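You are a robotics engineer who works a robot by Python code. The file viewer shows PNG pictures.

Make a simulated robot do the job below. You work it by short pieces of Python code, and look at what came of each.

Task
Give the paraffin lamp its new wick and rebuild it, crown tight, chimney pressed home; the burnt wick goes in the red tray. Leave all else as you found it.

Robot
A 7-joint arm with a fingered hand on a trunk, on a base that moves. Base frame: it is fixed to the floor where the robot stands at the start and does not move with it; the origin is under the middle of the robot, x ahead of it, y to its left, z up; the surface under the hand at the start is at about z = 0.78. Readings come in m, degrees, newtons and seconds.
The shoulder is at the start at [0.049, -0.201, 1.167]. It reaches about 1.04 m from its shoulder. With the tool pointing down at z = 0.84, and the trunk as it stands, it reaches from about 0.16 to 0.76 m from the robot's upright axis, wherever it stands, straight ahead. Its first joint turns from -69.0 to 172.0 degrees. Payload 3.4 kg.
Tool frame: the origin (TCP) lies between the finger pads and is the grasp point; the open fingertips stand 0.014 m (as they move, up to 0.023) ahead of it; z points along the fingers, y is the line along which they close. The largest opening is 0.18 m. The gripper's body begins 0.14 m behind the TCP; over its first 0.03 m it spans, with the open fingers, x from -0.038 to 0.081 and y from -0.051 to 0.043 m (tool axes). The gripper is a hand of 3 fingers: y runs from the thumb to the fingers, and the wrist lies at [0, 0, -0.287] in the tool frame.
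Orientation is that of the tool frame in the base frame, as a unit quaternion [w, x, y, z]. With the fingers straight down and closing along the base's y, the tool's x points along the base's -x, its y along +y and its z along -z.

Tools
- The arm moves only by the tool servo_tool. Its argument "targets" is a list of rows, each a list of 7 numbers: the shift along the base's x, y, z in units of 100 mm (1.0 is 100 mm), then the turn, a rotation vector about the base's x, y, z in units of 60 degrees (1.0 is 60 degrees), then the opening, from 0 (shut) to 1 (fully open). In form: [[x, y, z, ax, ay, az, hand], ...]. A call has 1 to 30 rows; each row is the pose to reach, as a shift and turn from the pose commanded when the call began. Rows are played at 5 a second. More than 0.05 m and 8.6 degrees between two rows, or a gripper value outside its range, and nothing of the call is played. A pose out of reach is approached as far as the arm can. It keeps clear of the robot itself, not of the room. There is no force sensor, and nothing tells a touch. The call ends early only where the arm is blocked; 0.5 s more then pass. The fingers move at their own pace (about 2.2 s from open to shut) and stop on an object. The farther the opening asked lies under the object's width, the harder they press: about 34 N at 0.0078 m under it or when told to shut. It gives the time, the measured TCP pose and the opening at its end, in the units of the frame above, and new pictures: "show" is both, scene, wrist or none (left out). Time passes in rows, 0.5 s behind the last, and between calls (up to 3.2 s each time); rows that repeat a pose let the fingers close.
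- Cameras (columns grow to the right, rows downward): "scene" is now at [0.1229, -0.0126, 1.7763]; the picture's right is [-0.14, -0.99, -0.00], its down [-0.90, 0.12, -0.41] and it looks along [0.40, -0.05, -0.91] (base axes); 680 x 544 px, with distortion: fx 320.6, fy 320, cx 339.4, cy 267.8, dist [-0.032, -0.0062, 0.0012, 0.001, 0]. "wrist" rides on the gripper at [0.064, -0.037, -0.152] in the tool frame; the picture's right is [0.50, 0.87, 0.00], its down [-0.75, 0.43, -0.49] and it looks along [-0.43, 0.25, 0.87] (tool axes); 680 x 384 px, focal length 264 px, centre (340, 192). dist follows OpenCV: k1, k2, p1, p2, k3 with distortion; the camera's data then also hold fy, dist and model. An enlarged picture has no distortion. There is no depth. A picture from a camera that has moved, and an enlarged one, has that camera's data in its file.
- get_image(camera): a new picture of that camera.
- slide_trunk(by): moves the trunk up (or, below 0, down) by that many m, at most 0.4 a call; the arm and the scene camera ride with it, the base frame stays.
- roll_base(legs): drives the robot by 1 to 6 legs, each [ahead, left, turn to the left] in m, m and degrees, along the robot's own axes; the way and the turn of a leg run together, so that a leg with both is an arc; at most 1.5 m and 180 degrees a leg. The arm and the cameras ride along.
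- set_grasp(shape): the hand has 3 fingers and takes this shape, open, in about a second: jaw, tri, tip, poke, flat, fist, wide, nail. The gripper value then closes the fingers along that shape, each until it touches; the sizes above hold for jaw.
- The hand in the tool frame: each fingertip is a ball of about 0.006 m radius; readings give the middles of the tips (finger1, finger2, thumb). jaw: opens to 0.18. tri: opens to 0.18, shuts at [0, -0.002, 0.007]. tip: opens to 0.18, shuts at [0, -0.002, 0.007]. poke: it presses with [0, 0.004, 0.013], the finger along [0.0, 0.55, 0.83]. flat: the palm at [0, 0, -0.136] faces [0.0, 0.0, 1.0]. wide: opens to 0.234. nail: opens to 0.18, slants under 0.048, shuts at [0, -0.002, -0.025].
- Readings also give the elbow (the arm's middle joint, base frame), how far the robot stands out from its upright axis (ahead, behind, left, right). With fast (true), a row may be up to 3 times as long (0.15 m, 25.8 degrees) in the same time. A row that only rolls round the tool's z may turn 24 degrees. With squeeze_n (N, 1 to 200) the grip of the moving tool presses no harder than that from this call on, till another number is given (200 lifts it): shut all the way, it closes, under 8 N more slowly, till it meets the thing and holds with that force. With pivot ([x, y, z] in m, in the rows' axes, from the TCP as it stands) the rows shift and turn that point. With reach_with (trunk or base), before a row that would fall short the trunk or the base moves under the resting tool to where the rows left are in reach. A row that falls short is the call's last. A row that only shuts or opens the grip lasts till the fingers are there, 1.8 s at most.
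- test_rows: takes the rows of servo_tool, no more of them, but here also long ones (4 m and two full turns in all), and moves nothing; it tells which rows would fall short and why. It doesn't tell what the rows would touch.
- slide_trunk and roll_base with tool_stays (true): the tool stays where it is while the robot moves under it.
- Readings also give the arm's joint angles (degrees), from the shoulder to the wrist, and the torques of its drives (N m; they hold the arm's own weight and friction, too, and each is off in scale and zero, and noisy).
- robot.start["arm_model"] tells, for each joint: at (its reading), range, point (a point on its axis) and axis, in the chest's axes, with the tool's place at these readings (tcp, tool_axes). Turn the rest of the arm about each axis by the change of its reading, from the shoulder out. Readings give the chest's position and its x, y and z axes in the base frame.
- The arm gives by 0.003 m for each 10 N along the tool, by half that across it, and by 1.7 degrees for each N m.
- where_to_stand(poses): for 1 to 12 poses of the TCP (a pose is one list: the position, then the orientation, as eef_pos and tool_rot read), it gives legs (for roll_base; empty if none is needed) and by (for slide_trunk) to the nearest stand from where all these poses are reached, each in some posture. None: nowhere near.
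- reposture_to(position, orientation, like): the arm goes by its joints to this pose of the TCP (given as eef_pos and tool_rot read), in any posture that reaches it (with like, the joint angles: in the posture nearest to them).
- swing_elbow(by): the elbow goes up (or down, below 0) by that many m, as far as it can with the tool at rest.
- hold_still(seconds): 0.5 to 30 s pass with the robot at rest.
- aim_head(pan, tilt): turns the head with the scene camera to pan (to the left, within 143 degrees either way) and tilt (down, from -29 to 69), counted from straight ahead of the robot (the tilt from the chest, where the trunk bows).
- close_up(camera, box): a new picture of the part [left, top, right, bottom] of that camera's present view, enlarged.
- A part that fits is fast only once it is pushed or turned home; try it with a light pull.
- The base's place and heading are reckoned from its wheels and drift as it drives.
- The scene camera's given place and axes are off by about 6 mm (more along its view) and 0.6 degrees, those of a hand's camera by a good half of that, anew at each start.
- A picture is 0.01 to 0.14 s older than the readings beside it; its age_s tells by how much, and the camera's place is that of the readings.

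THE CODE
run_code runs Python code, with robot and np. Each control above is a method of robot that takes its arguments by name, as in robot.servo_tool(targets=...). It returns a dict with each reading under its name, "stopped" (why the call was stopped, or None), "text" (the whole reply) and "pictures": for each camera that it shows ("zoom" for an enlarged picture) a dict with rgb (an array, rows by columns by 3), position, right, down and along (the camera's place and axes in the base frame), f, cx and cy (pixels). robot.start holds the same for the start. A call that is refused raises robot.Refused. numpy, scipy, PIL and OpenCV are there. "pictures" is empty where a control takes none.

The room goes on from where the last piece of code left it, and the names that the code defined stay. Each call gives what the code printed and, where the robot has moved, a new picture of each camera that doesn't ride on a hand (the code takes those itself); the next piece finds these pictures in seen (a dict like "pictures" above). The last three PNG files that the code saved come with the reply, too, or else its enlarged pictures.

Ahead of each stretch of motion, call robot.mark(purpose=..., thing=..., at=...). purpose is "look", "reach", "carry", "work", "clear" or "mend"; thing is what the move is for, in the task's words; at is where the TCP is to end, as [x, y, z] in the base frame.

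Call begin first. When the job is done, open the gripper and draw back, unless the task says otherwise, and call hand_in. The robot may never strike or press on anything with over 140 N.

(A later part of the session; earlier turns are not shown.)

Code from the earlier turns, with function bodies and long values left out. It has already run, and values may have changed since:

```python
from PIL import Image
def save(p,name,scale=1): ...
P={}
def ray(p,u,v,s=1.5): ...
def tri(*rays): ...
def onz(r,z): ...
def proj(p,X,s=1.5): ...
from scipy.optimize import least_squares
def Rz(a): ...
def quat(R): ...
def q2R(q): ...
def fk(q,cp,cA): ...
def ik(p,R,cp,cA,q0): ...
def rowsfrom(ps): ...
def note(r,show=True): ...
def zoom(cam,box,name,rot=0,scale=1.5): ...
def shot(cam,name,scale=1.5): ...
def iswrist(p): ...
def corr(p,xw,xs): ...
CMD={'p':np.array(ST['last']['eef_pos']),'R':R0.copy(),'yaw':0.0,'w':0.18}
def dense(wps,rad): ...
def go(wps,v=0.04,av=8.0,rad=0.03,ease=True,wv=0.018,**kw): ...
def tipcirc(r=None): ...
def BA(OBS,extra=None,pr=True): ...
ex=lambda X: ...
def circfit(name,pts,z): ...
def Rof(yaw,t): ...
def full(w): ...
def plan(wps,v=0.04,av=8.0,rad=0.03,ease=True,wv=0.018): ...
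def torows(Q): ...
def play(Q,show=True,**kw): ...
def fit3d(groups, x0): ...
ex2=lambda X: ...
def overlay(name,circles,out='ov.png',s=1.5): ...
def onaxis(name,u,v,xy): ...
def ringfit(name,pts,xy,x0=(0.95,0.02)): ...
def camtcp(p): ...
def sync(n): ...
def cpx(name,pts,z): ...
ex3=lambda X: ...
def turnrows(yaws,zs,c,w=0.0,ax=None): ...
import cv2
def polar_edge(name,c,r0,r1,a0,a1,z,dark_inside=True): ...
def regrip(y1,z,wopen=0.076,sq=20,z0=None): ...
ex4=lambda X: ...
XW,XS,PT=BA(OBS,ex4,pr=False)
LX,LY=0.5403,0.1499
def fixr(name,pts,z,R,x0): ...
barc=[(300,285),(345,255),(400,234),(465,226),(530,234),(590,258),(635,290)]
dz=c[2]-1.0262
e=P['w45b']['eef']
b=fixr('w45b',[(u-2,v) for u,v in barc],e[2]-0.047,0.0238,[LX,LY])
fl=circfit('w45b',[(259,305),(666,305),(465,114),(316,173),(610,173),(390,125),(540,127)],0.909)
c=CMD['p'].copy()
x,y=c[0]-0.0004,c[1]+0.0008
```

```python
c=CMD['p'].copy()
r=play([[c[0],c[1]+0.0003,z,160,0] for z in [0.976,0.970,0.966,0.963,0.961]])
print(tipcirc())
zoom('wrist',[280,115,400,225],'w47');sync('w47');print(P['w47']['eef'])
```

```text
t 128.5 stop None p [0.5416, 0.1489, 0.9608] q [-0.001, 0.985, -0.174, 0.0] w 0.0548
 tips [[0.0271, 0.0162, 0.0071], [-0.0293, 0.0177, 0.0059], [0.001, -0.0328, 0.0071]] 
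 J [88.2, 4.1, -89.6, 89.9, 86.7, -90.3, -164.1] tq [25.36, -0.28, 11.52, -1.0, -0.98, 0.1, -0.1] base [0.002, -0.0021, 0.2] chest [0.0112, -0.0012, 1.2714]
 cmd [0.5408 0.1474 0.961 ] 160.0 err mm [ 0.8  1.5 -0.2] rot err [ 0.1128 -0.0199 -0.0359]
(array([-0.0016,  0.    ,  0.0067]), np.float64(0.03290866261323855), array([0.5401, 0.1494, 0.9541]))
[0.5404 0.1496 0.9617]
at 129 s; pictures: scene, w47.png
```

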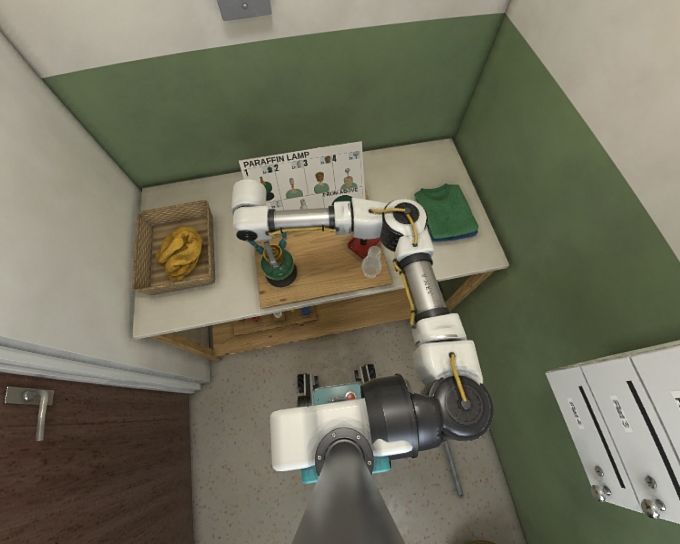

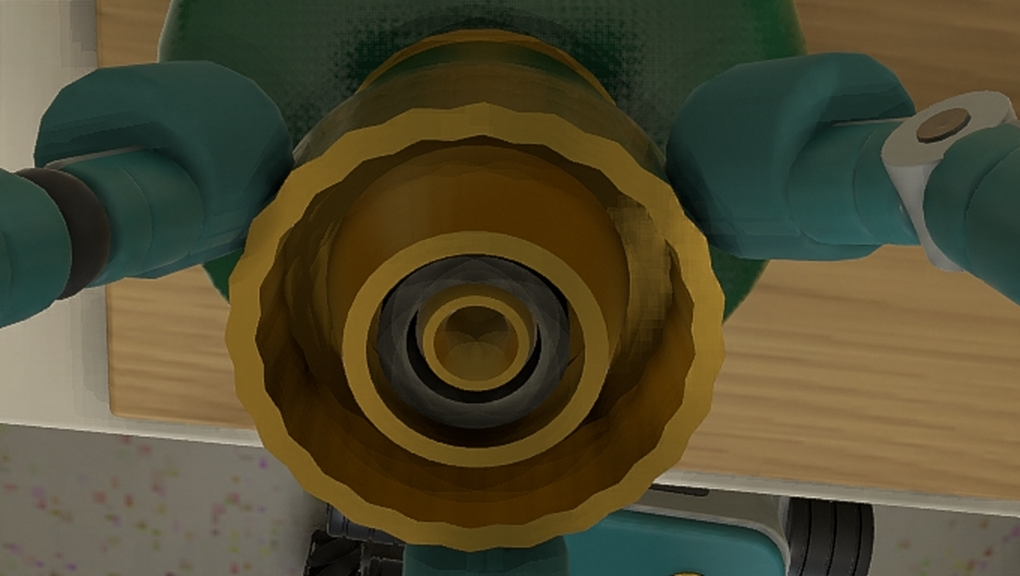

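```python
CMD['p']=np.array([0.5412,0.1492,0.9612])
LX,LY=0.5403,0.1497
CC=[-0.0012,0.0003]
robot.mark(purpose='work',thing='crown',at=[LX,LY,0.955])
ys=[158,154]+list(np.linspace(147,3,19))
zs=np.concatenate([[0.9603,0.9596],np.linspace(0.9594,0.9578,19)])
r=play(turnrows(ys,zs,CC),squeeze_n=15)
print(tipcirc())
zoom('wrist',[280,115,400,225],'w48');sync('w48');print(P['w48']['eef'])
```

```text
t 133.4 stop None p [0.5395, 0.15, 0.9592] q [0.002, -0.026, 1.0, 0.002] w 0.0542
 tips [[0.0271, 0.0162, 0.0071], [-0.0293, 0.0177, 0.0059], [0.0009, -0.0315, 0.0077]] 
 J [86.3, 4.3, -87.6, 90.5, 84.7, -91.8, -7.0] tq [23.42, 0.82, 10.94, 1.1, -0.34, -0.59, -0.02] base [0.002, -0.0021, 0.2] chest [0.0113, -0.0019, 1.2699]
 cmd [0.5391 0.1493 0.9578] 3.0 err mm [0.3827 0.6624 1.4   ] rot err [ 0.235  -0.223  -0.0213]
(array([-0.0015,  0.0009,  0.0069]), np.float64(0.03246955690144744), array([0.541 , 0.151 , 0.9523]))
[0.5399 0.1497 0.9589]
at 133 s; pictures: scene, w48.png
```

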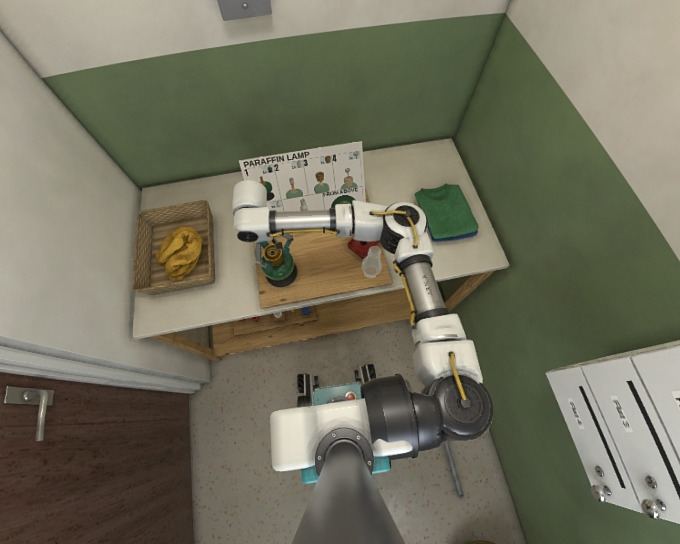

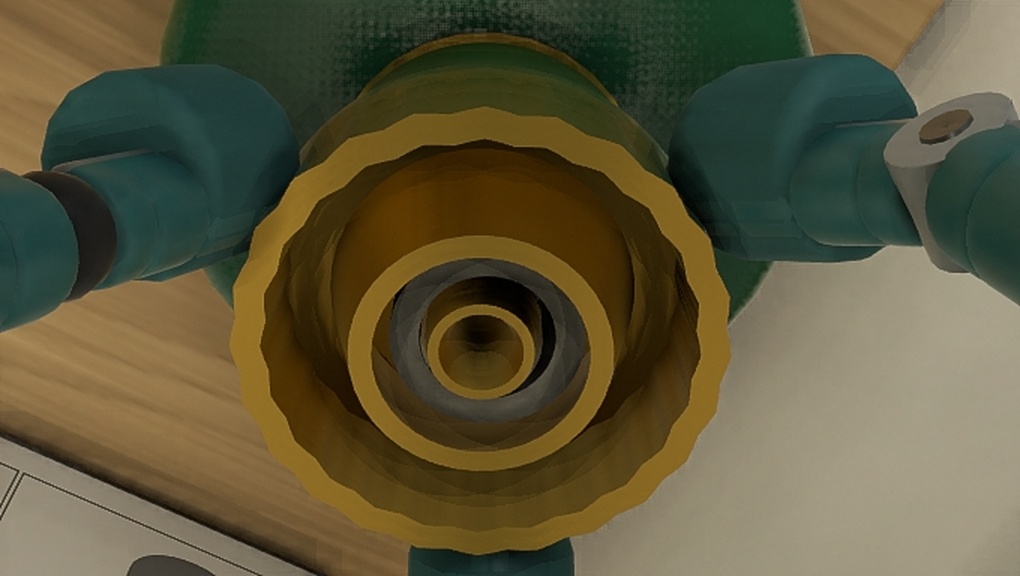

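```python
ys=list(np.linspace(3,-163,21)[1:])
r=play(turnrows(ys,np.linspace(0.9578,0.9563,len(ys)),CC))
print(tipcirc())
zoom('wrist',[280,115,400,225],'w49');sync('w49');print(P['w49']['eef'])
```

```text
t 138.1 stop None p [0.5411, 0.1499, 0.9567] q [-0.001, 0.989, 0.146, -0.001] w 0.0548
 tips [[0.0279, 0.0159, 0.007], [-0.0291, 0.0166, 0.0064], [-0.0005, -0.0334, 0.0074]] 
 J [81.1, 3.2, -81.6, 89.5, 79.4, -97.7, 158.0] tq [23.0, -1.37, 10.16, 1.58, -0.68, 0.17, -0.01] base [0.002, -0.0021, 0.2] chest [0.01, -0.0028, 1.2683]
 cmd [0.5414 0.1503 0.9563] -163.0 err mm [-0.2599 -0.4377  0.4   ] rot err [ 0.0964  0.1303 -0.2049]
(array([-0.0008, -0.0004,  0.0069]), np.float64(0.03300688326974059), array([0.5402, 0.1501, 0.9498]))
[0.5406 0.1495 0.9567]
at 138 s; pictures: scene, w49.png
```

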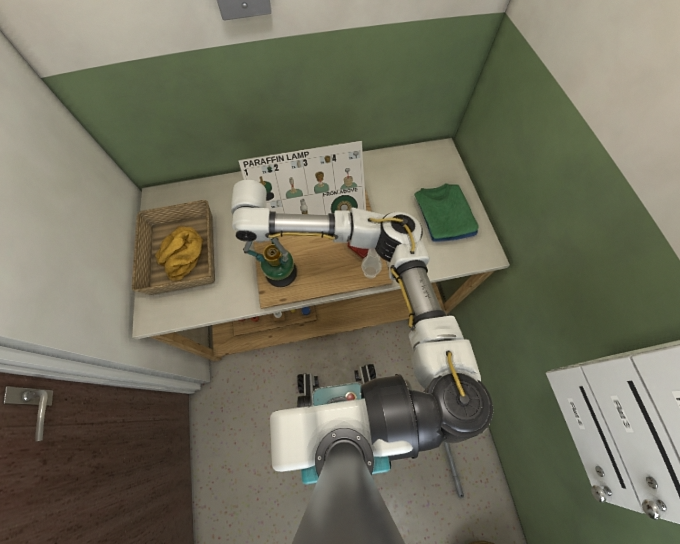

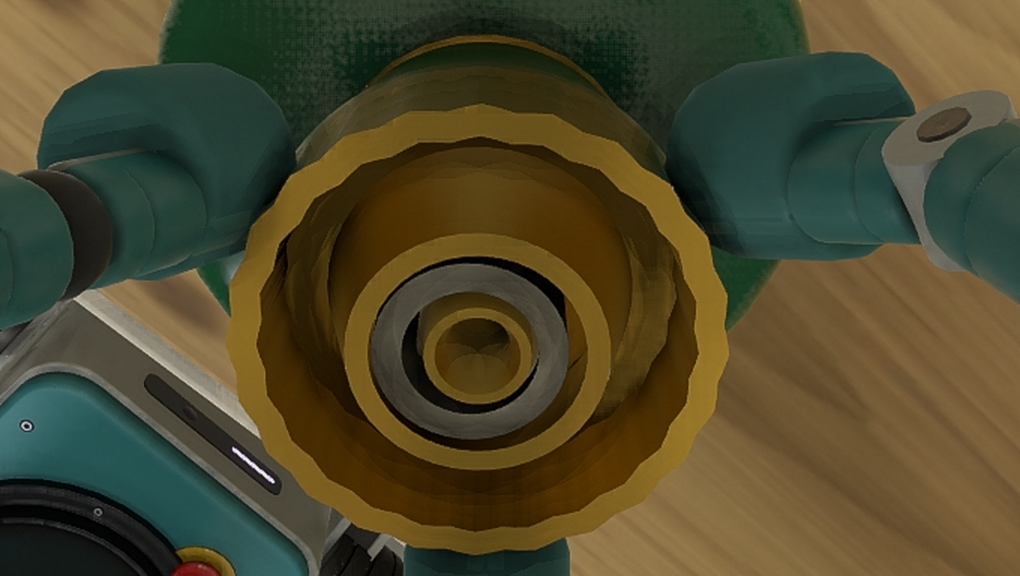

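```python
print(r['elbow'])
c=CMD['p'].copy()
Q=regrip(160,0.958)
Q[:,:3]=c
Q=np.vstack([Q,[LX,LY,0.9583,160,0.068,0,0],[LX,LY,0.9583,160,0,0,0]])
r=play(Q,squeeze_n=18)
print(tipcirc())
CC=[-0.0003,0.001]
ys=[156]+list(np.linspace(149,-3,19))
r=play(turnrows(ys,np.linspace(0.958,0.9558,len(ys)),CC))
print(tipcirc(),r['elbow'])
zoom('wrist',[280,115,400,225],'w50');sync('w50');print(P['w50']['eef'])
```

```text
[0.4109, -0.1903, 1.204]
t 144.0 stop None p [0.5399, 0.1496, 0.955] q [0.0, 0.985, -0.174, -0.003] w 0.0535
 tips [[0.0267, 0.0158, 0.0071], [-0.0275, 0.0163, 0.0067], [0.0006, -0.0323, 0.0069]] 
 J [88.4, 4.0, -90.4, 89.7, 87.2, -89.5, -164.2] tq [27.07, -0.34, 11.48, 0.34, -0.67, -0.53, 0.13] base [0.002, -0.0021, 0.2] chest [0.0125, -0.0019, 1.2708]
 cmd [0.5403 0.1497 0.9583] 160.0 err mm [-0.4 -0.1 -3.3] rot err [ 0.0597  0.3385 -0.0359]
(array([-0.0006, -0.0005,  0.0069]), np.float64(0.03177779189549351), array([0.5395, 0.1503, 0.9481]))
t 148.7 stop None p [0.5399, 0.1496, 0.9543] q [0.0, 0.028, 1.0, 0.002] w 0.0534
 tips [[0.0267, 0.0158, 0.0071], [-0.0282, 0.0169, 0.0071], [0.0, -0.0325, 0.0059]] 
 J [86.1, 4.3, -87.6, 90.4, 84.4, -91.9, -0.9] tq [25.23, 0.64, 11.82, 0.68, -0.52, -0.82, 0.06] base [0.002, -0.0021, 0.2] chest [0.0123, -0.0008, 1.268]
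 cmd [0.5399 0.1487 0.9558] -3.0 err mm [-0.0481  0.8829 -1.5   ] rot err [ 0.229  -0.006  -0.2077]
(array([-0.0011, -0.0004,  0.0067]), np.float64(0.03214792097112446), array([0.541 , 0.1492, 0.9476])) [0.4131, -0.1974, 1.2328]
[0.5406 0.1487 0.9533]
at 149 s; pictures: scene, w50.png
```

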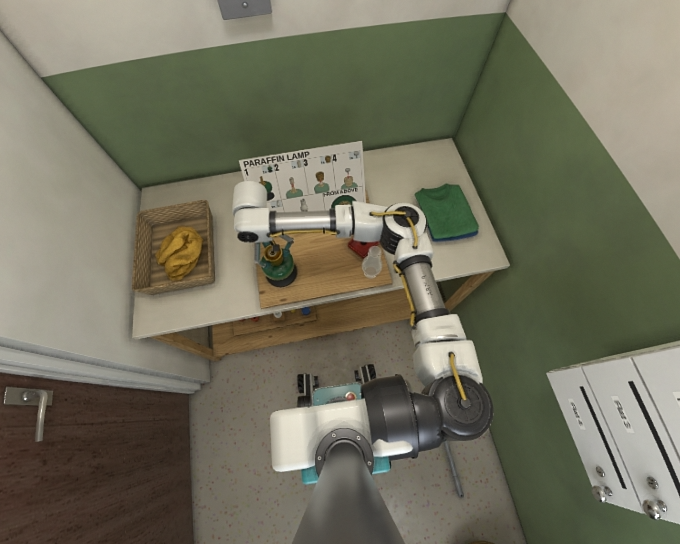

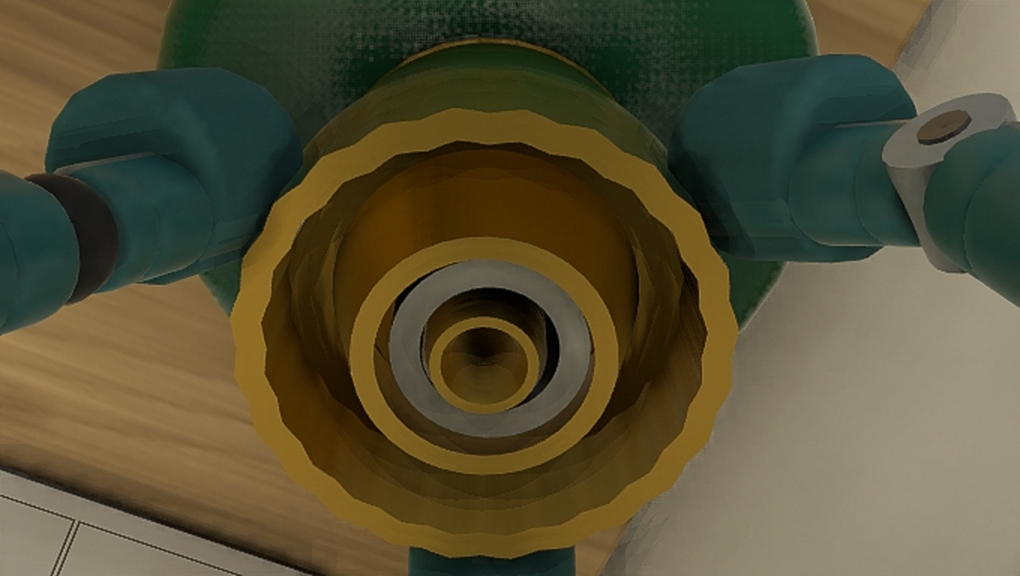

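```python
CC=[-0.0007,0.0002]
ys=list(np.linspace(-3,-163,21)[1:])
r=play(turnrows(ys,np.linspace(0.9557,0.9539,len(ys)),CC))
print(tipcirc(),r['elbow'])
zoom('wrist',[280,115,400,225],'w51');sync('w51');print(P['w51']['eef'])
```

```text
t 153.2 stop None p [0.5414, 0.1499, 0.9526] q [0.002, 0.989, 0.148, -0.001] w 0.0533
 tips [[0.0267, 0.0158, 0.0071], [-0.0277, 0.0156, 0.0074], [0.0, -0.0325, 0.0059]] 
 J [81.6, 3.3, -82.6, 89.4, 80.0, -96.9, 157.8] tq [25.17, -2.77, 12.48, 0.53, -1.0, 0.49, 0.12] base [0.002, -0.0021, 0.2] chest [0.0119, -0.0026, 1.2687]
 cmd [0.5409 0.1501 0.9539] -163.0 err mm [ 0.4891 -0.1959 -1.3   ] rot err [-0.2436  0.0795  0.0219]
(array([-0.0004, -0.0007,  0.0068]), np.float64(0.03177586669311665), array([0.5408, 0.1504, 0.9458])) [0.4085, -0.1938, 1.207]
[0.5416 0.1497 0.9519]
at 153 s; pictures: scene, w51.png
```

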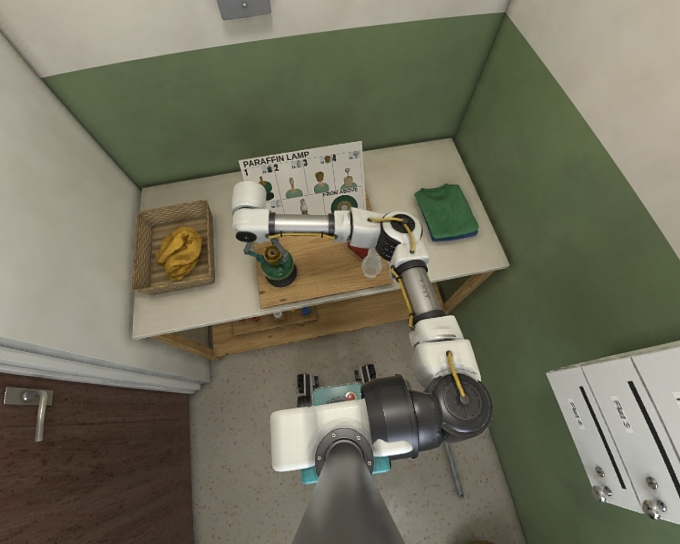

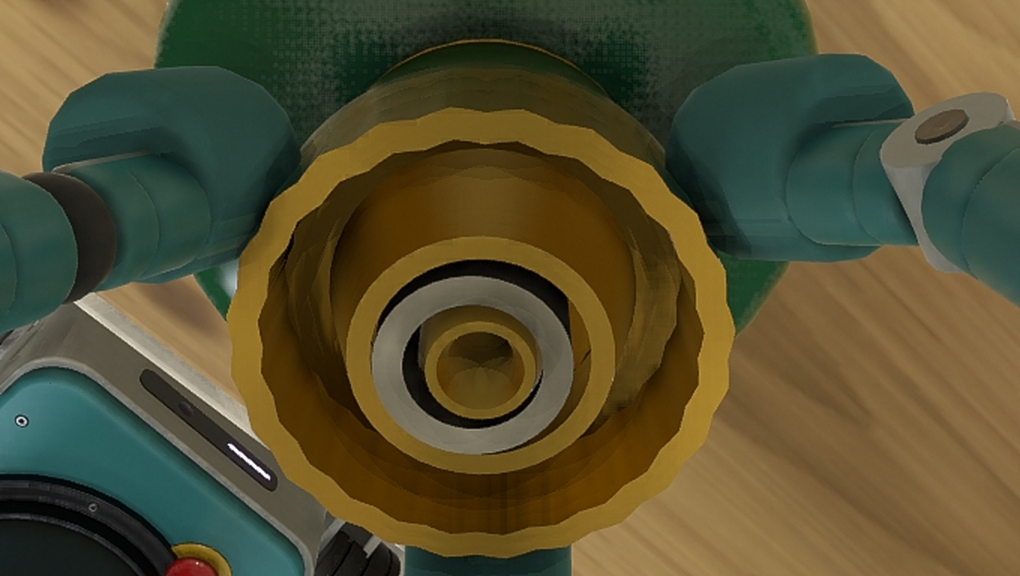

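```python
c=CMD['p'].copy()
Q=regrip(80,0.956)
Q[:,:3]=c
Q=np.vstack([Q,[LX,LY,0.9565,80,0.068,0,0],[LX,LY,0.9565,80,0,0,0]])
r=play(Q,squeeze_n=32)
print(tipcirc())
zoom('wrist',[280,115,400,225],'w52');sync('w52')
CC=[-0.0005,0.0015]
ys=[77,71,63,55,47,40,34,29,25]
r=play(turnrows(ys,np.linspace(0.9563,0.9555,len(ys)),CC))
print(tipcirc())
zoom('wrist',[280,115,400,225],'w53');sync('w53');print(P['w53']['eef'])
```

```text
t 158.8 stop None p [0.5414, 0.1494, 0.9563] q [0.0, -0.642, 0.766, 0.002] w 0.0543
 tips [[0.0274, 0.0172, 0.0065], [-0.028, 0.0173, 0.0065], [0.0001, -0.0307, 0.0064]] 
 J [88.2, 4.1, -89.7, 89.9, 86.7, -89.9, -84.1] tq [26.62, -1.75, 12.38, 1.62, -0.33, 0.24, -0.16] base [0.002, -0.0021, 0.2] chest [0.0129, -0.0021, 1.268]
 cmd [0.5403 0.1497 0.9565] 80.0 err mm [ 1.1 -0.3 -0.2] rot err [ 0.1757  0.1474 -0.0659]
(array([-0.0003,  0.0013,  0.0065]), np.float64(0.031976931243242954), array([0.5402, 0.15  , 0.9498]))
t 161.1 stop None p [0.5411, 0.1484, 0.9547] q [-0.003, -0.217, 0.976, 0.002] w 0.0544
 tips [[0.0274, 0.0172, 0.0065], [-0.028, 0.0173, 0.0065], [0.0001, -0.0307, 0.0064]] 
 J [87.0, 4.3, -88.5, 90.0, 85.7, -91.1, -29.3] tq [26.07, -1.9, 12.06, 1.25, -0.06, 0.08, 0.08] base [0.002, -0.0021, 0.2] chest [0.0125, -0.0023, 1.2682]
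 cmd [0.5405 0.1481 0.9555] 25.0 err mm [ 0.6192  0.2708 -0.8   ] rot err [0.1494 0.3853 0.07  ]
(array([-0.0003,  0.0013,  0.0065]), np.float64(0.031976931243242954), array([0.5408, 0.1497, 0.9482]))
[0.5415 0.1483 0.9536]
at 161 s; pictures: scene, w52.png, w53.png
```

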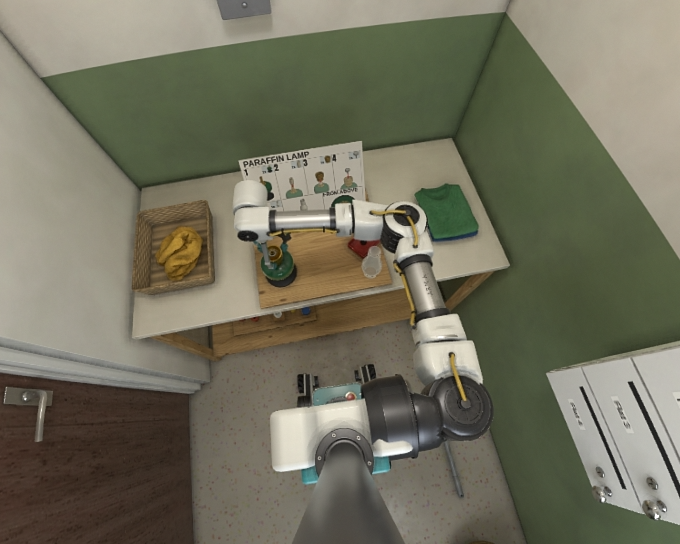

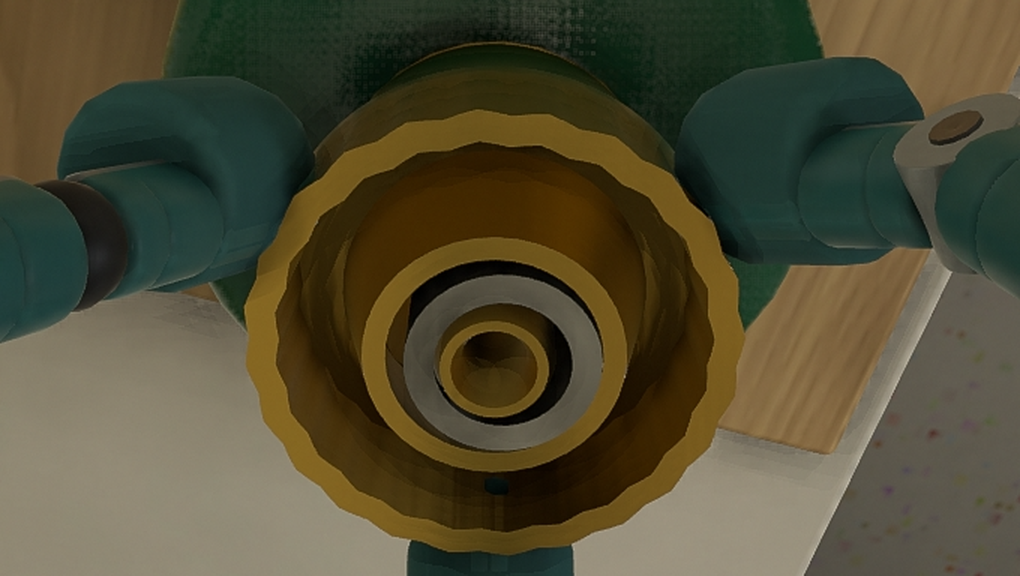

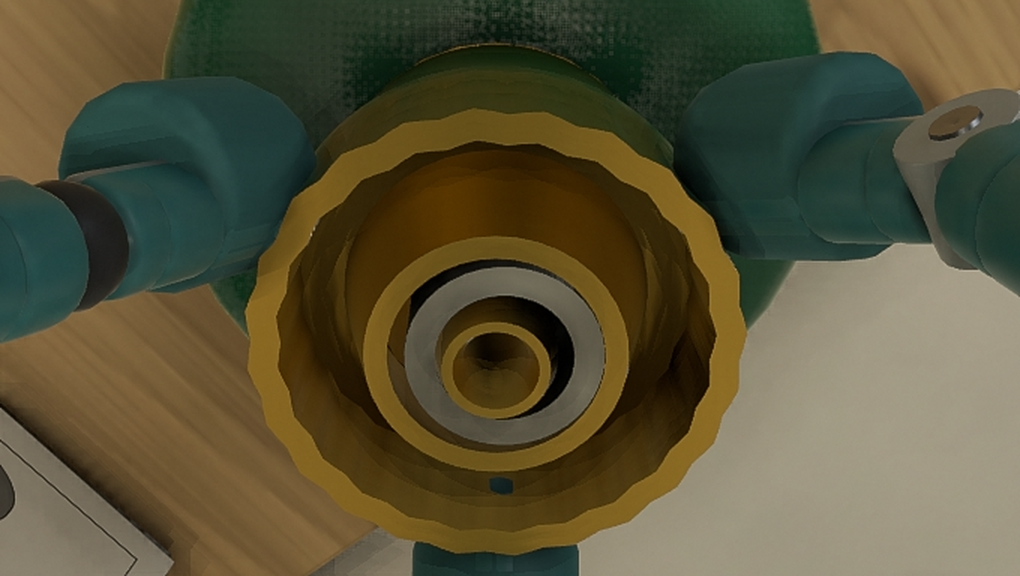

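```python
ys=[21,16,11,7,4]
r=play(turnrows(ys,np.linspace(0.9555,0.9553,len(ys)),CC))
print(tipcirc())
zoom('wrist',[280,115,400,225],'w54');sync('w54');print(P['w54']['eef'])
```

```text
t 162.6 stop None p [0.5407, 0.1485, 0.9544] q [-0.001, -0.036, 0.999, 0.0] w 0.0544
 tips [[0.0286, 0.0157, 0.0063], [-0.0265, 0.0176, 0.0065], [0.0001, -0.0307, 0.0064]] 
 J [86.9, 4.2, -88.3, 90.2, 85.4, -91.3, -8.4] tq [26.07, -3.54, 12.27, 2.18, 0.58, 0.29, 0.25] base [0.002, -0.0021, 0.2] chest [0.0128, -0.0024, 1.2677]
 cmd [0.5399 0.1482 0.9553] 4.0 err mm [ 0.7941  0.3312 -0.9   ] rot err [-0.004   0.1146  0.1276]
(array([0.0005, 0.001 , 0.0064]), np.float64(0.03170329278141205), array([0.5401, 0.1495, 0.948 ]))
[0.5404 0.1473 0.9535]
at 163 s; pictures: scene, w54.png
```

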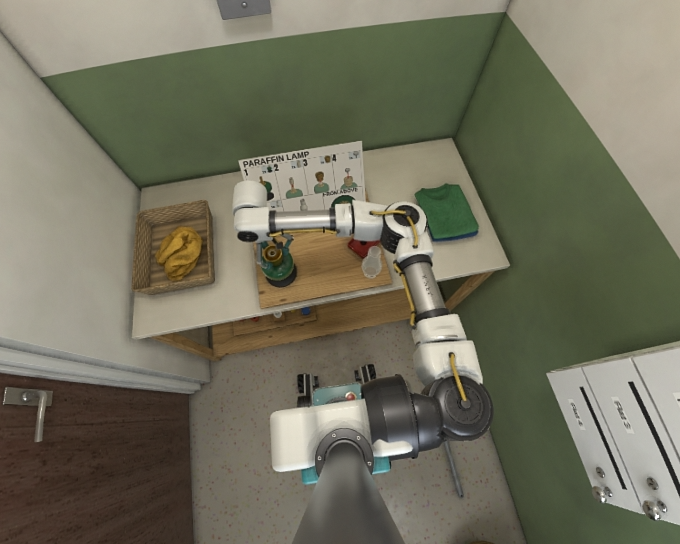

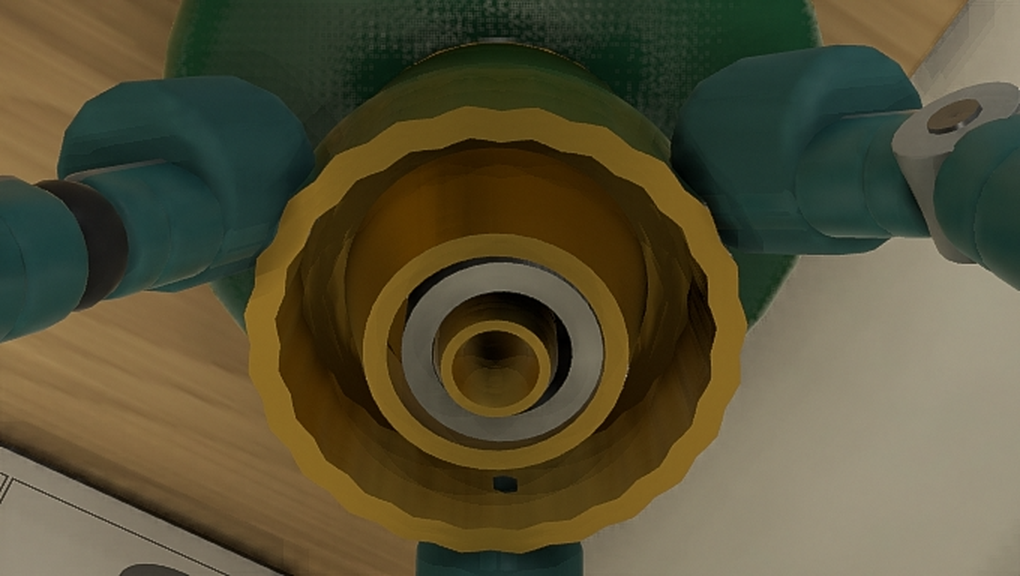

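```python
CC=[0.0002,0.001]
ys=[1,-2,-5,-7]
r=play(turnrows(ys,[0.9553]*len(ys),CC))
print(tipcirc())
zoom('wrist',[280,115,400,225],'w55');sync('w55');print(P['w55']['eef'])
```

```text
t 164.0 stop None p [0.5408, 0.1474, 0.9543] q [-0.003, 0.048, 0.999, 0.004] w 0.0542
 tips [[0.0314, 0.0135, 0.0049], [-0.0249, 0.0199, 0.0063], [0.0001, -0.0307, 0.0064]] 
 J [86.4, 4.2, -87.9, 89.8, 85.1, -91.5, 1.0] tq [24.31, -1.73, 11.64, 0.38, -0.3, 0.44, 0.79] base [0.002, -0.0021, 0.2] chest [0.0112, -0.0021, 1.2676]
 cmd [0.5404 0.1487 0.9553] -7.0 err mm [ 0.4234 -1.2831 -1.    ] rot err [0.4784 0.3151 1.4983]
(array([0.0015, 0.0015, 0.0059]), np.float64(0.03220853271765316), array([0.5394, 0.1491, 0.9485]))
[0.5417 0.1485 0.9538]
at 164 s; pictures: scene, w55.png
```

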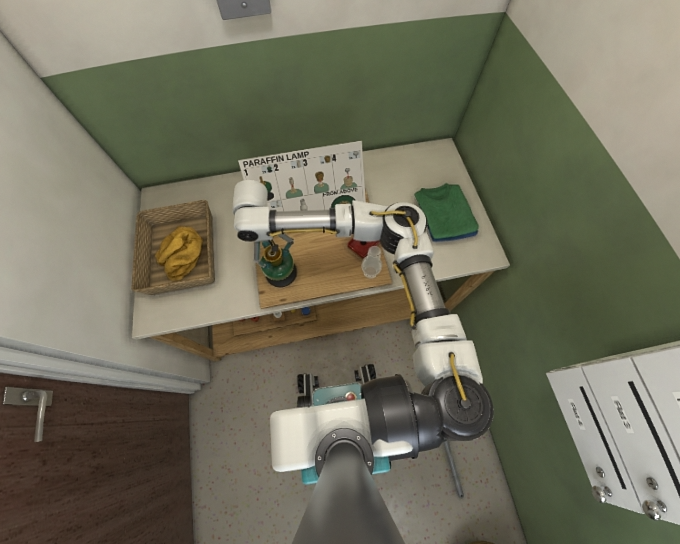

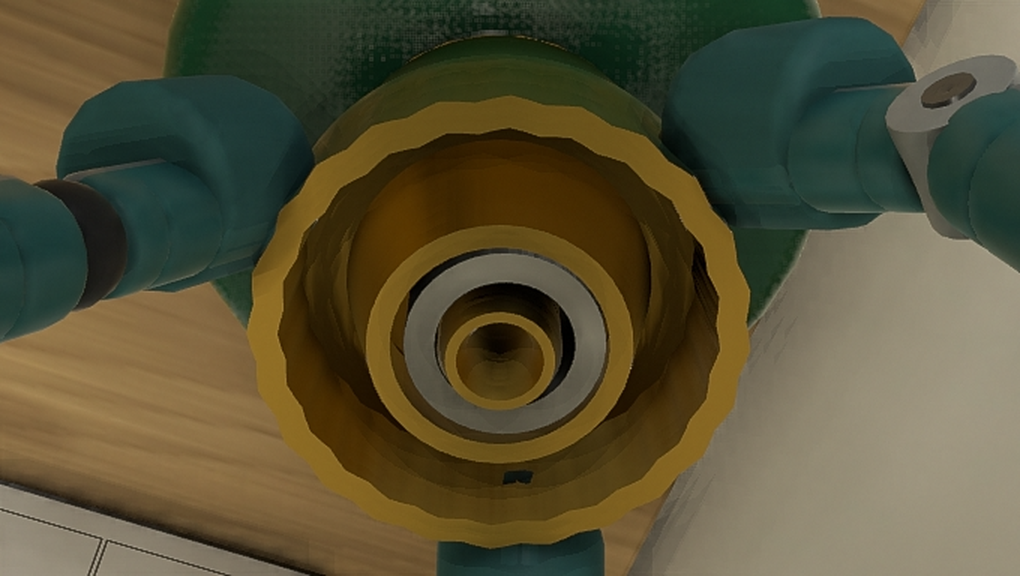

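```python
def knurl(name,pts,z):
    c=circfit(name,pts,z)[0]
    a,e=polar_edge(name,c,0.0245,0.0285,0,360,z,True)
    ok=np.isfinite(e);a=a[ok];e=e[ok]
    A=np.c_[np.ones(len(a)),np.cos(np.radians(a)),np.sin(np.radians(a)),np.cos(2*np.radians(a)),np.sin(2*np.radians(a))]
    e=e-A@np.linalg.lstsq(A,e,rcond=None)[0]
    sp=[(abs((e*np.exp(-1j*N*np.radians(a))).mean())*2000,N,-np.degrees(np.angle((e*np.exp(-1j*N*np.radians(a))).mean()))/N) for N in range(16,32)]
    return np.round(max(sp),2)
def box4(x0,x1,y0,y1): return [(x0,(y0+y1)/2),(x1,(y0+y1)/2),((x0+x1)/2,y0),((x0+x1)/2,y1)]
print('orig',knurl('w12',box4(275,710,102,506),0.958),knurl('w13',box4(241,739,112,556),0.958))
print('w53',knurl('w53',box4(247,747,108,554),0.958))
print('w54',knurl('w54',box4(247,747,106,553),0.958))
print('w55',knurl('w55',box4(251,750,96,549),0.958))
```

```text
orig [ 0.24 24.   -3.9 ] [ 0.25 24.   -3.74]
w53 [ 0.24 24.   -0.36]
w54 [ 0.24 24.   -4.56]
w55 [ 0.24 24.    7.15]
at 164 s; pictures: none, as the robot has not moved
```

```python
CC=[0.001,0.001]
ys=[-9,-12,-14]
r=play(turnrows(ys,[0.9553]*len(ys),CC))
print(tipcirc())
zoom('wrist',[280,115,400,225],'w56');sync('w56');print(P['w56']['eef'])
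def autobox(name):
    im=P[name]['rgb'].astype(int);m=(im[...,0]>im[...,2]+55)&(im[...,0]>95)&(im[...,2]<0.42*im[...,0])&(im[...,1]>0.62*im[...,0])
    n,lab,st,_=cv2.connectedComponentsWithStats(m.astype(np.uint8));i=1+np.argmax(st[1:,2]*st[1:,3]*(st[1:,2]<380))
    x,y,w,h,_=st[i];return box4(x*1.5,(x+w)*1.5,y*1.5,(y+h)*1.5)
print(autobox('w56'),knurl('w56',autobox('w56'),0.958),knurl('w55',autobox('w55'),0.958))
```

```text
t 165.2 stop None p [0.5407, 0.1489, 0.9533] q [-0.002, 0.111, 0.994, 0.002] w 0.0542
 tips [[0.0251, 0.0182, 0.0058], [-0.0312, 0.0147, 0.0061], [0.0001, -0.0307, 0.0064]] 
 J [86.2, 4.2, -87.6, 90.0, 84.7, -91.8, 8.5] tq [26.67, 1.34, 12.19, 0.35, -0.85, -0.42, 0.6] base [0.002, -0.0021, 0.2] chest [0.0118, -0.0016, 1.2689]
 cmd [0.541  0.1485 0.9553] -14.0 err mm [-0.3284  0.4122 -2.    ] rot err [0.2554 0.1995 1.2564]
(array([-0.0021,  0.0013,  0.0061]), np.float64(0.032044551096592606), array([0.543 , 0.1497, 0.9472]))
[0.5408 0.1504 0.9531]
[(np.float64(237.0), np.float64(345.75)), (np.float64(738.0), np.float64(345.75)), (np.float64(487.5), np.float64(124.5)), (np.float64(487.5), np.float64(567.0))] [ 0.24 24.   -6.45] [ 0.24 24.    7.15]
at 165 s; pictures: scene, w56.png
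```

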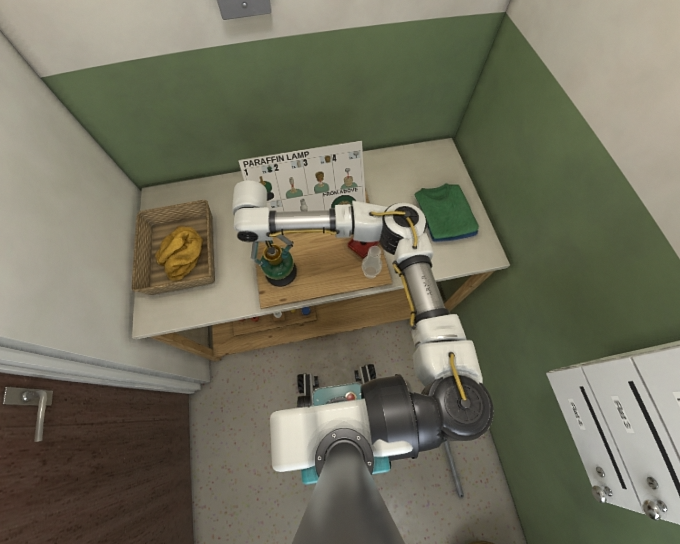

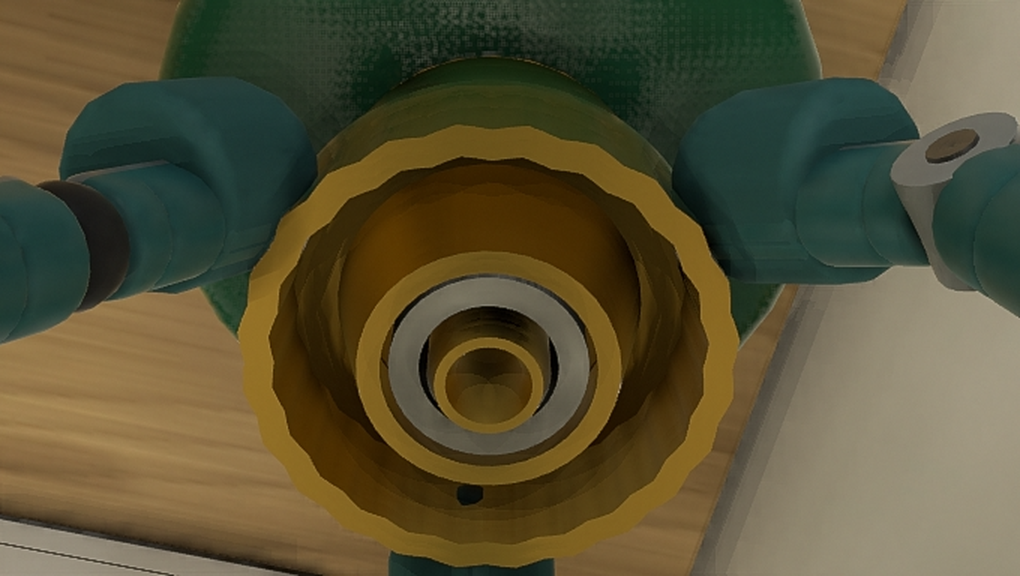

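```python
def edge_ring(name,c,r0,r1,z,sign):
    p=corr(P[name],XW,XS);img=P[name]['rgb'].astype(np.float32);img=img[...,0]+img[...,1]
    A=np.radians(np.arange(0,360,0.5));Rr=np.linspace(r0,r1,60)
    X=np.stack([c[0]+np.outer(np.cos(A),Rr),c[1]+np.outer(np.sin(A),Rr),np.full((len(A),len(Rr)),z)],-1).reshape(-1,3)
    uv=proj(p,X,1).astype(np.float32)
    I=cv2.remap(img,uv[:,0].reshape(len(A),-1),uv[:,1].reshape(len(A),-1),cv2.INTER_CUBIC)
    g=np.maximum(sign*np.diff(cv2.GaussianBlur(I,(0,0),1.5),axis=1),0)**3+1e-9
    e=(g*Rr[1:]).sum(1)/g.sum(1);w=np.minimum(g.max(1)**(1/3),np.median(g.max(1)**(1/3)))
    M=np.column_stack([f(k*A) for k in range(1,7) for f in (np.cos,np.sin)]+[np.ones(len(A))])
    e=e-M@np.linalg.lstsq(M*w[:,None],e*w,rcond=None)[0];e=np.clip(e,-0.00015,0.00015)
    sp=[(round(abs((w*e*np.exp(-1j*N*A)).sum()/w.sum())*2000,4),N,round(-np.degrees(np.angle((w*e*np.exp(-1j*N*A)).sum()))/N,2)) for N in range(14,66)]
    return [tuple(float(x) for x in s) for s in sorted(sp)[::-1][:2]]
for n in ['w13','w52','w53','w54','w55','w56']:
    c=circfit(n,autobox(n),0.958)[0]
    print(n,knurl(n,autobox(n),0.958),'cone out',edge_ring(n,c,0.0145,0.0175,0.9607,-1),'cone in',edge_ring(n,c,0.0121,0.0143,0.9607,1))
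```

```text
w13 [ 0.25 24.   -3.74] cone out [(0.0127, 40.0, 3.37), (0.0099, 39.0, -3.16)] cone in [(0.0253, 14.0, 8.56), (0.0202, 17.0, 7.49)]
w52 [ 0.24 24.   -6.59] cone out [(0.0166, 40.0, 0.83), (0.0071, 14.0, -3.6)] cone in [(0.0095, 40.0, 1.91), (0.0074, 41.0, 0.46)]
w53 [ 0.24 24.   -0.37] cone out [(0.0133, 40.0, 1.31), (0.0062, 22.0, -5.66)] cone in [(0.0099, 40.0, 0.98), (0.0092, 21.0, 4.39)]
w54 [ 0.25 24.   -4.57] cone out [(0.0111, 40.0, -0.09), (0.0091, 39.0, -1.19)] cone in [(0.011, 40.0, -0.25), (0.007, 43.0, 0.99)]
w55 [ 0.24 24.    7.15] cone out [(0.0132, 40.0, -3.6), (0.0107, 15.0, 9.65)] cone in [(0.0139, 40.0, -3.11), (0.0066, 41.0, 2.33)]
w56 [ 0.24 24.   -6.45] cone out [(0.0147, 40.0, 1.23), (0.0083, 39.0, 1.24)] cone in [(0.0125, 40.0, 0.98), (0.0087, 20.0, -1.9)]
at 165 s; pictures: none, as the robot has not moved
```

```python
CC=[-0.0005,0.0012]
ys=[-17,-20,-23,-25]
r=play(turnrows(ys,[0.9553]*len(ys),CC))
print(tipcirc())
zoom('wrist',[280,115,400,225],'w57');sync('w57');print(P['w57']['eef'])
for n in ['w56','w57']:
    c=circfit(n,autobox(n),0.958)[0]
    print(n,c,knurl(n,autobox(n),0.958),'cone out',edge_ring(n,c,0.0145,0.0175,0.9607,-1),'cone in',edge_ring(n,c,0.0121,0.0143,0.9607,1))
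```

```text
t 166.6 stop None p [0.5406, 0.1479, 0.9533] q [-0.001, 0.207, 0.978, 0.004] w 0.0544
 tips [[0.0261, 0.0172, 0.0058], [-0.03, 0.0156, 0.0059], [0.0001, -0.0307, 0.0064]] 
 J [85.7, 4.4, -87.1, 90.6, 84.2, -92.3, 19.9] tq [27.15, -2.62, 13.43, 0.7, -0.37, 0.35, 0.44] base [0.002, -0.0022, 0.2] chest [0.0124, -0.0015, 1.268]
 cmd [0.5393 0.1488 0.9553] -25.0 err mm [ 1.2603 -0.9237 -2.    ] rot err [0.4725 0.0127 1.0987]
(array([-0.0015,  0.0012,  0.006 ]), np.float64(0.031924466190366624), array([0.5425, 0.1484, 0.9473]))
[0.5386 0.1507 0.9537]
w56 [0.5434 0.1512 0.958 ] [ 0.24 24.   -6.45] cone out [(0.0147, 40.0, 1.23), (0.0083, 39.0, 1.24)] cone in [(0.0125, 40.0, 0.98), (0.0087, 20.0, -1.9)]
w57 [0.5411 0.1511 0.958 ] [ 0.25 24.    0.01] cone out [(0.0135, 40.0, 1.57), (0.0091, 15.0, -4.23)] cone in [(0.0096, 14.0, 4.69), (0.0084, 17.0, 4.2)]
at 167 s; pictures: scene, w57.png
```

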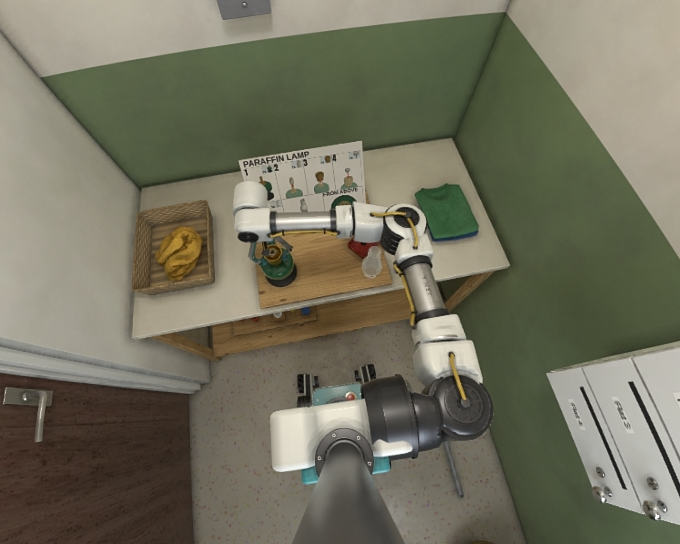

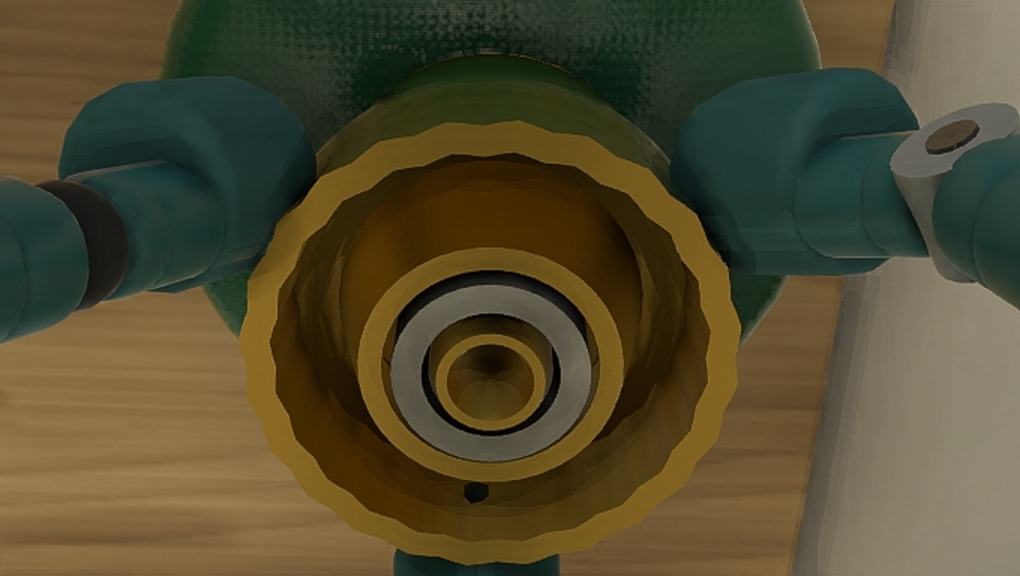

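```python
zoom('scene',[262,262,302,294],'s57b');zoom('scene',[250,235,310,295],'s57')
def foot(n,a0=150,a1=300):
    out=[]
    a,e=polar_edge(n,[LX,LY],0.050,0.070,a0,a1,0.797)
    X=np.c_[LX+e*np.cos(np.radians(a)),LY+e*np.sin(np.radians(a))]
    s=least_squares(lambda x:(np.linalg.norm(X-x[:2],axis=1)-x[2])*1000,[LX,LY,0.06],loss='soft_l1',f_scale=0.2)
    e=s.fun-np.polyval(np.polyfit(a,s.fun,5),a);e=np.clip(e,-.3,.3)
    sp=[(round(abs((e*np.exp(-1j*N*np.radians(a))).mean())*2,3),N,round(-np.degrees(np.angle((e*np.exp(-1j*N*np.radians(a))).mean()))/N,2)) for N in range(20,50)]
    return s.x,[tuple(float(x) for x in t) for t in sorted(sp)[::-1][:4]]
for n in ['s8','s13','s13b','s14b','s15','s16','s23','s42','s57','s57b']:
    print(n,*foot(n,165,275))
im=np.hstack([P['s42']['rgb'],P['s57']['rgb']]).astype(float);Image.fromarray(np.clip(im*1.5,0,255).astype(np.uint8)).save('cmp.png')
```

```text
s8 [0.5405 0.1502 0.0591] [(0.115, 32.0, 2.78), (0.108, 33.0, -1.15), (0.088, 31.0, -4.83), (0.071, 44.0, 1.72)]
s13 [0.5418 0.1508 0.0605] [(0.112, 20.0, -5.45), (0.085, 21.0, 6.61), (0.084, 34.0, 3.92), (0.081, 33.0, -2.3)]
s13b [0.5417 0.1505 0.0605] [(0.103, 35.0, -0.83), (0.099, 34.0, 3.23), (0.099, 20.0, -6.13), (0.076, 36.0, -4.33)]
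s14b [0.5421 0.1507 0.0609] [(0.13, 34.0, 3.39), (0.119, 35.0, -0.32), (0.099, 33.0, -3.48), (0.084, 36.0, -3.51)]
s15 [0.5415 0.1508 0.0602] [(0.118, 20.0, -5.29), (0.095, 34.0, 3.84), (0.088, 21.0, 6.84), (0.087, 33.0, -2.54)]
s16 [0.542  0.1509 0.0606] [(0.092, 20.0, -5.37), (0.074, 34.0, 4.09), (0.072, 21.0, 7.19), (0.069, 35.0, -0.06)]
s23 [0.539  0.1496 0.0577] [(0.085, 33.0, -1.42), (0.082, 32.0, 3.0), (0.065, 34.0, 4.97), (0.056, 31.0, -3.89)]
s42 [0.5392 0.1497 0.0577] [(0.093, 33.0, -1.49), (0.089, 32.0, 2.79), (0.072, 34.0, 5.1), (0.059, 31.0, -4.23)]
s57 [0.544  0.1507 0.0612] [(0.103, 20.0, -5.19), (0.088, 34.0, 3.84), (0.085, 35.0, 0.03), (0.078, 30.0, 3.99)]
s57b [0.5435 0.1504 0.0609] [(0.092, 20.0, -7.29), (0.08, 21.0, 4.11), (0.072, 44.0, 1.19), (0.071, 29.0, -1.7)]
at 167 s; pictures: s57b.png, s57.png, cmp.png
```

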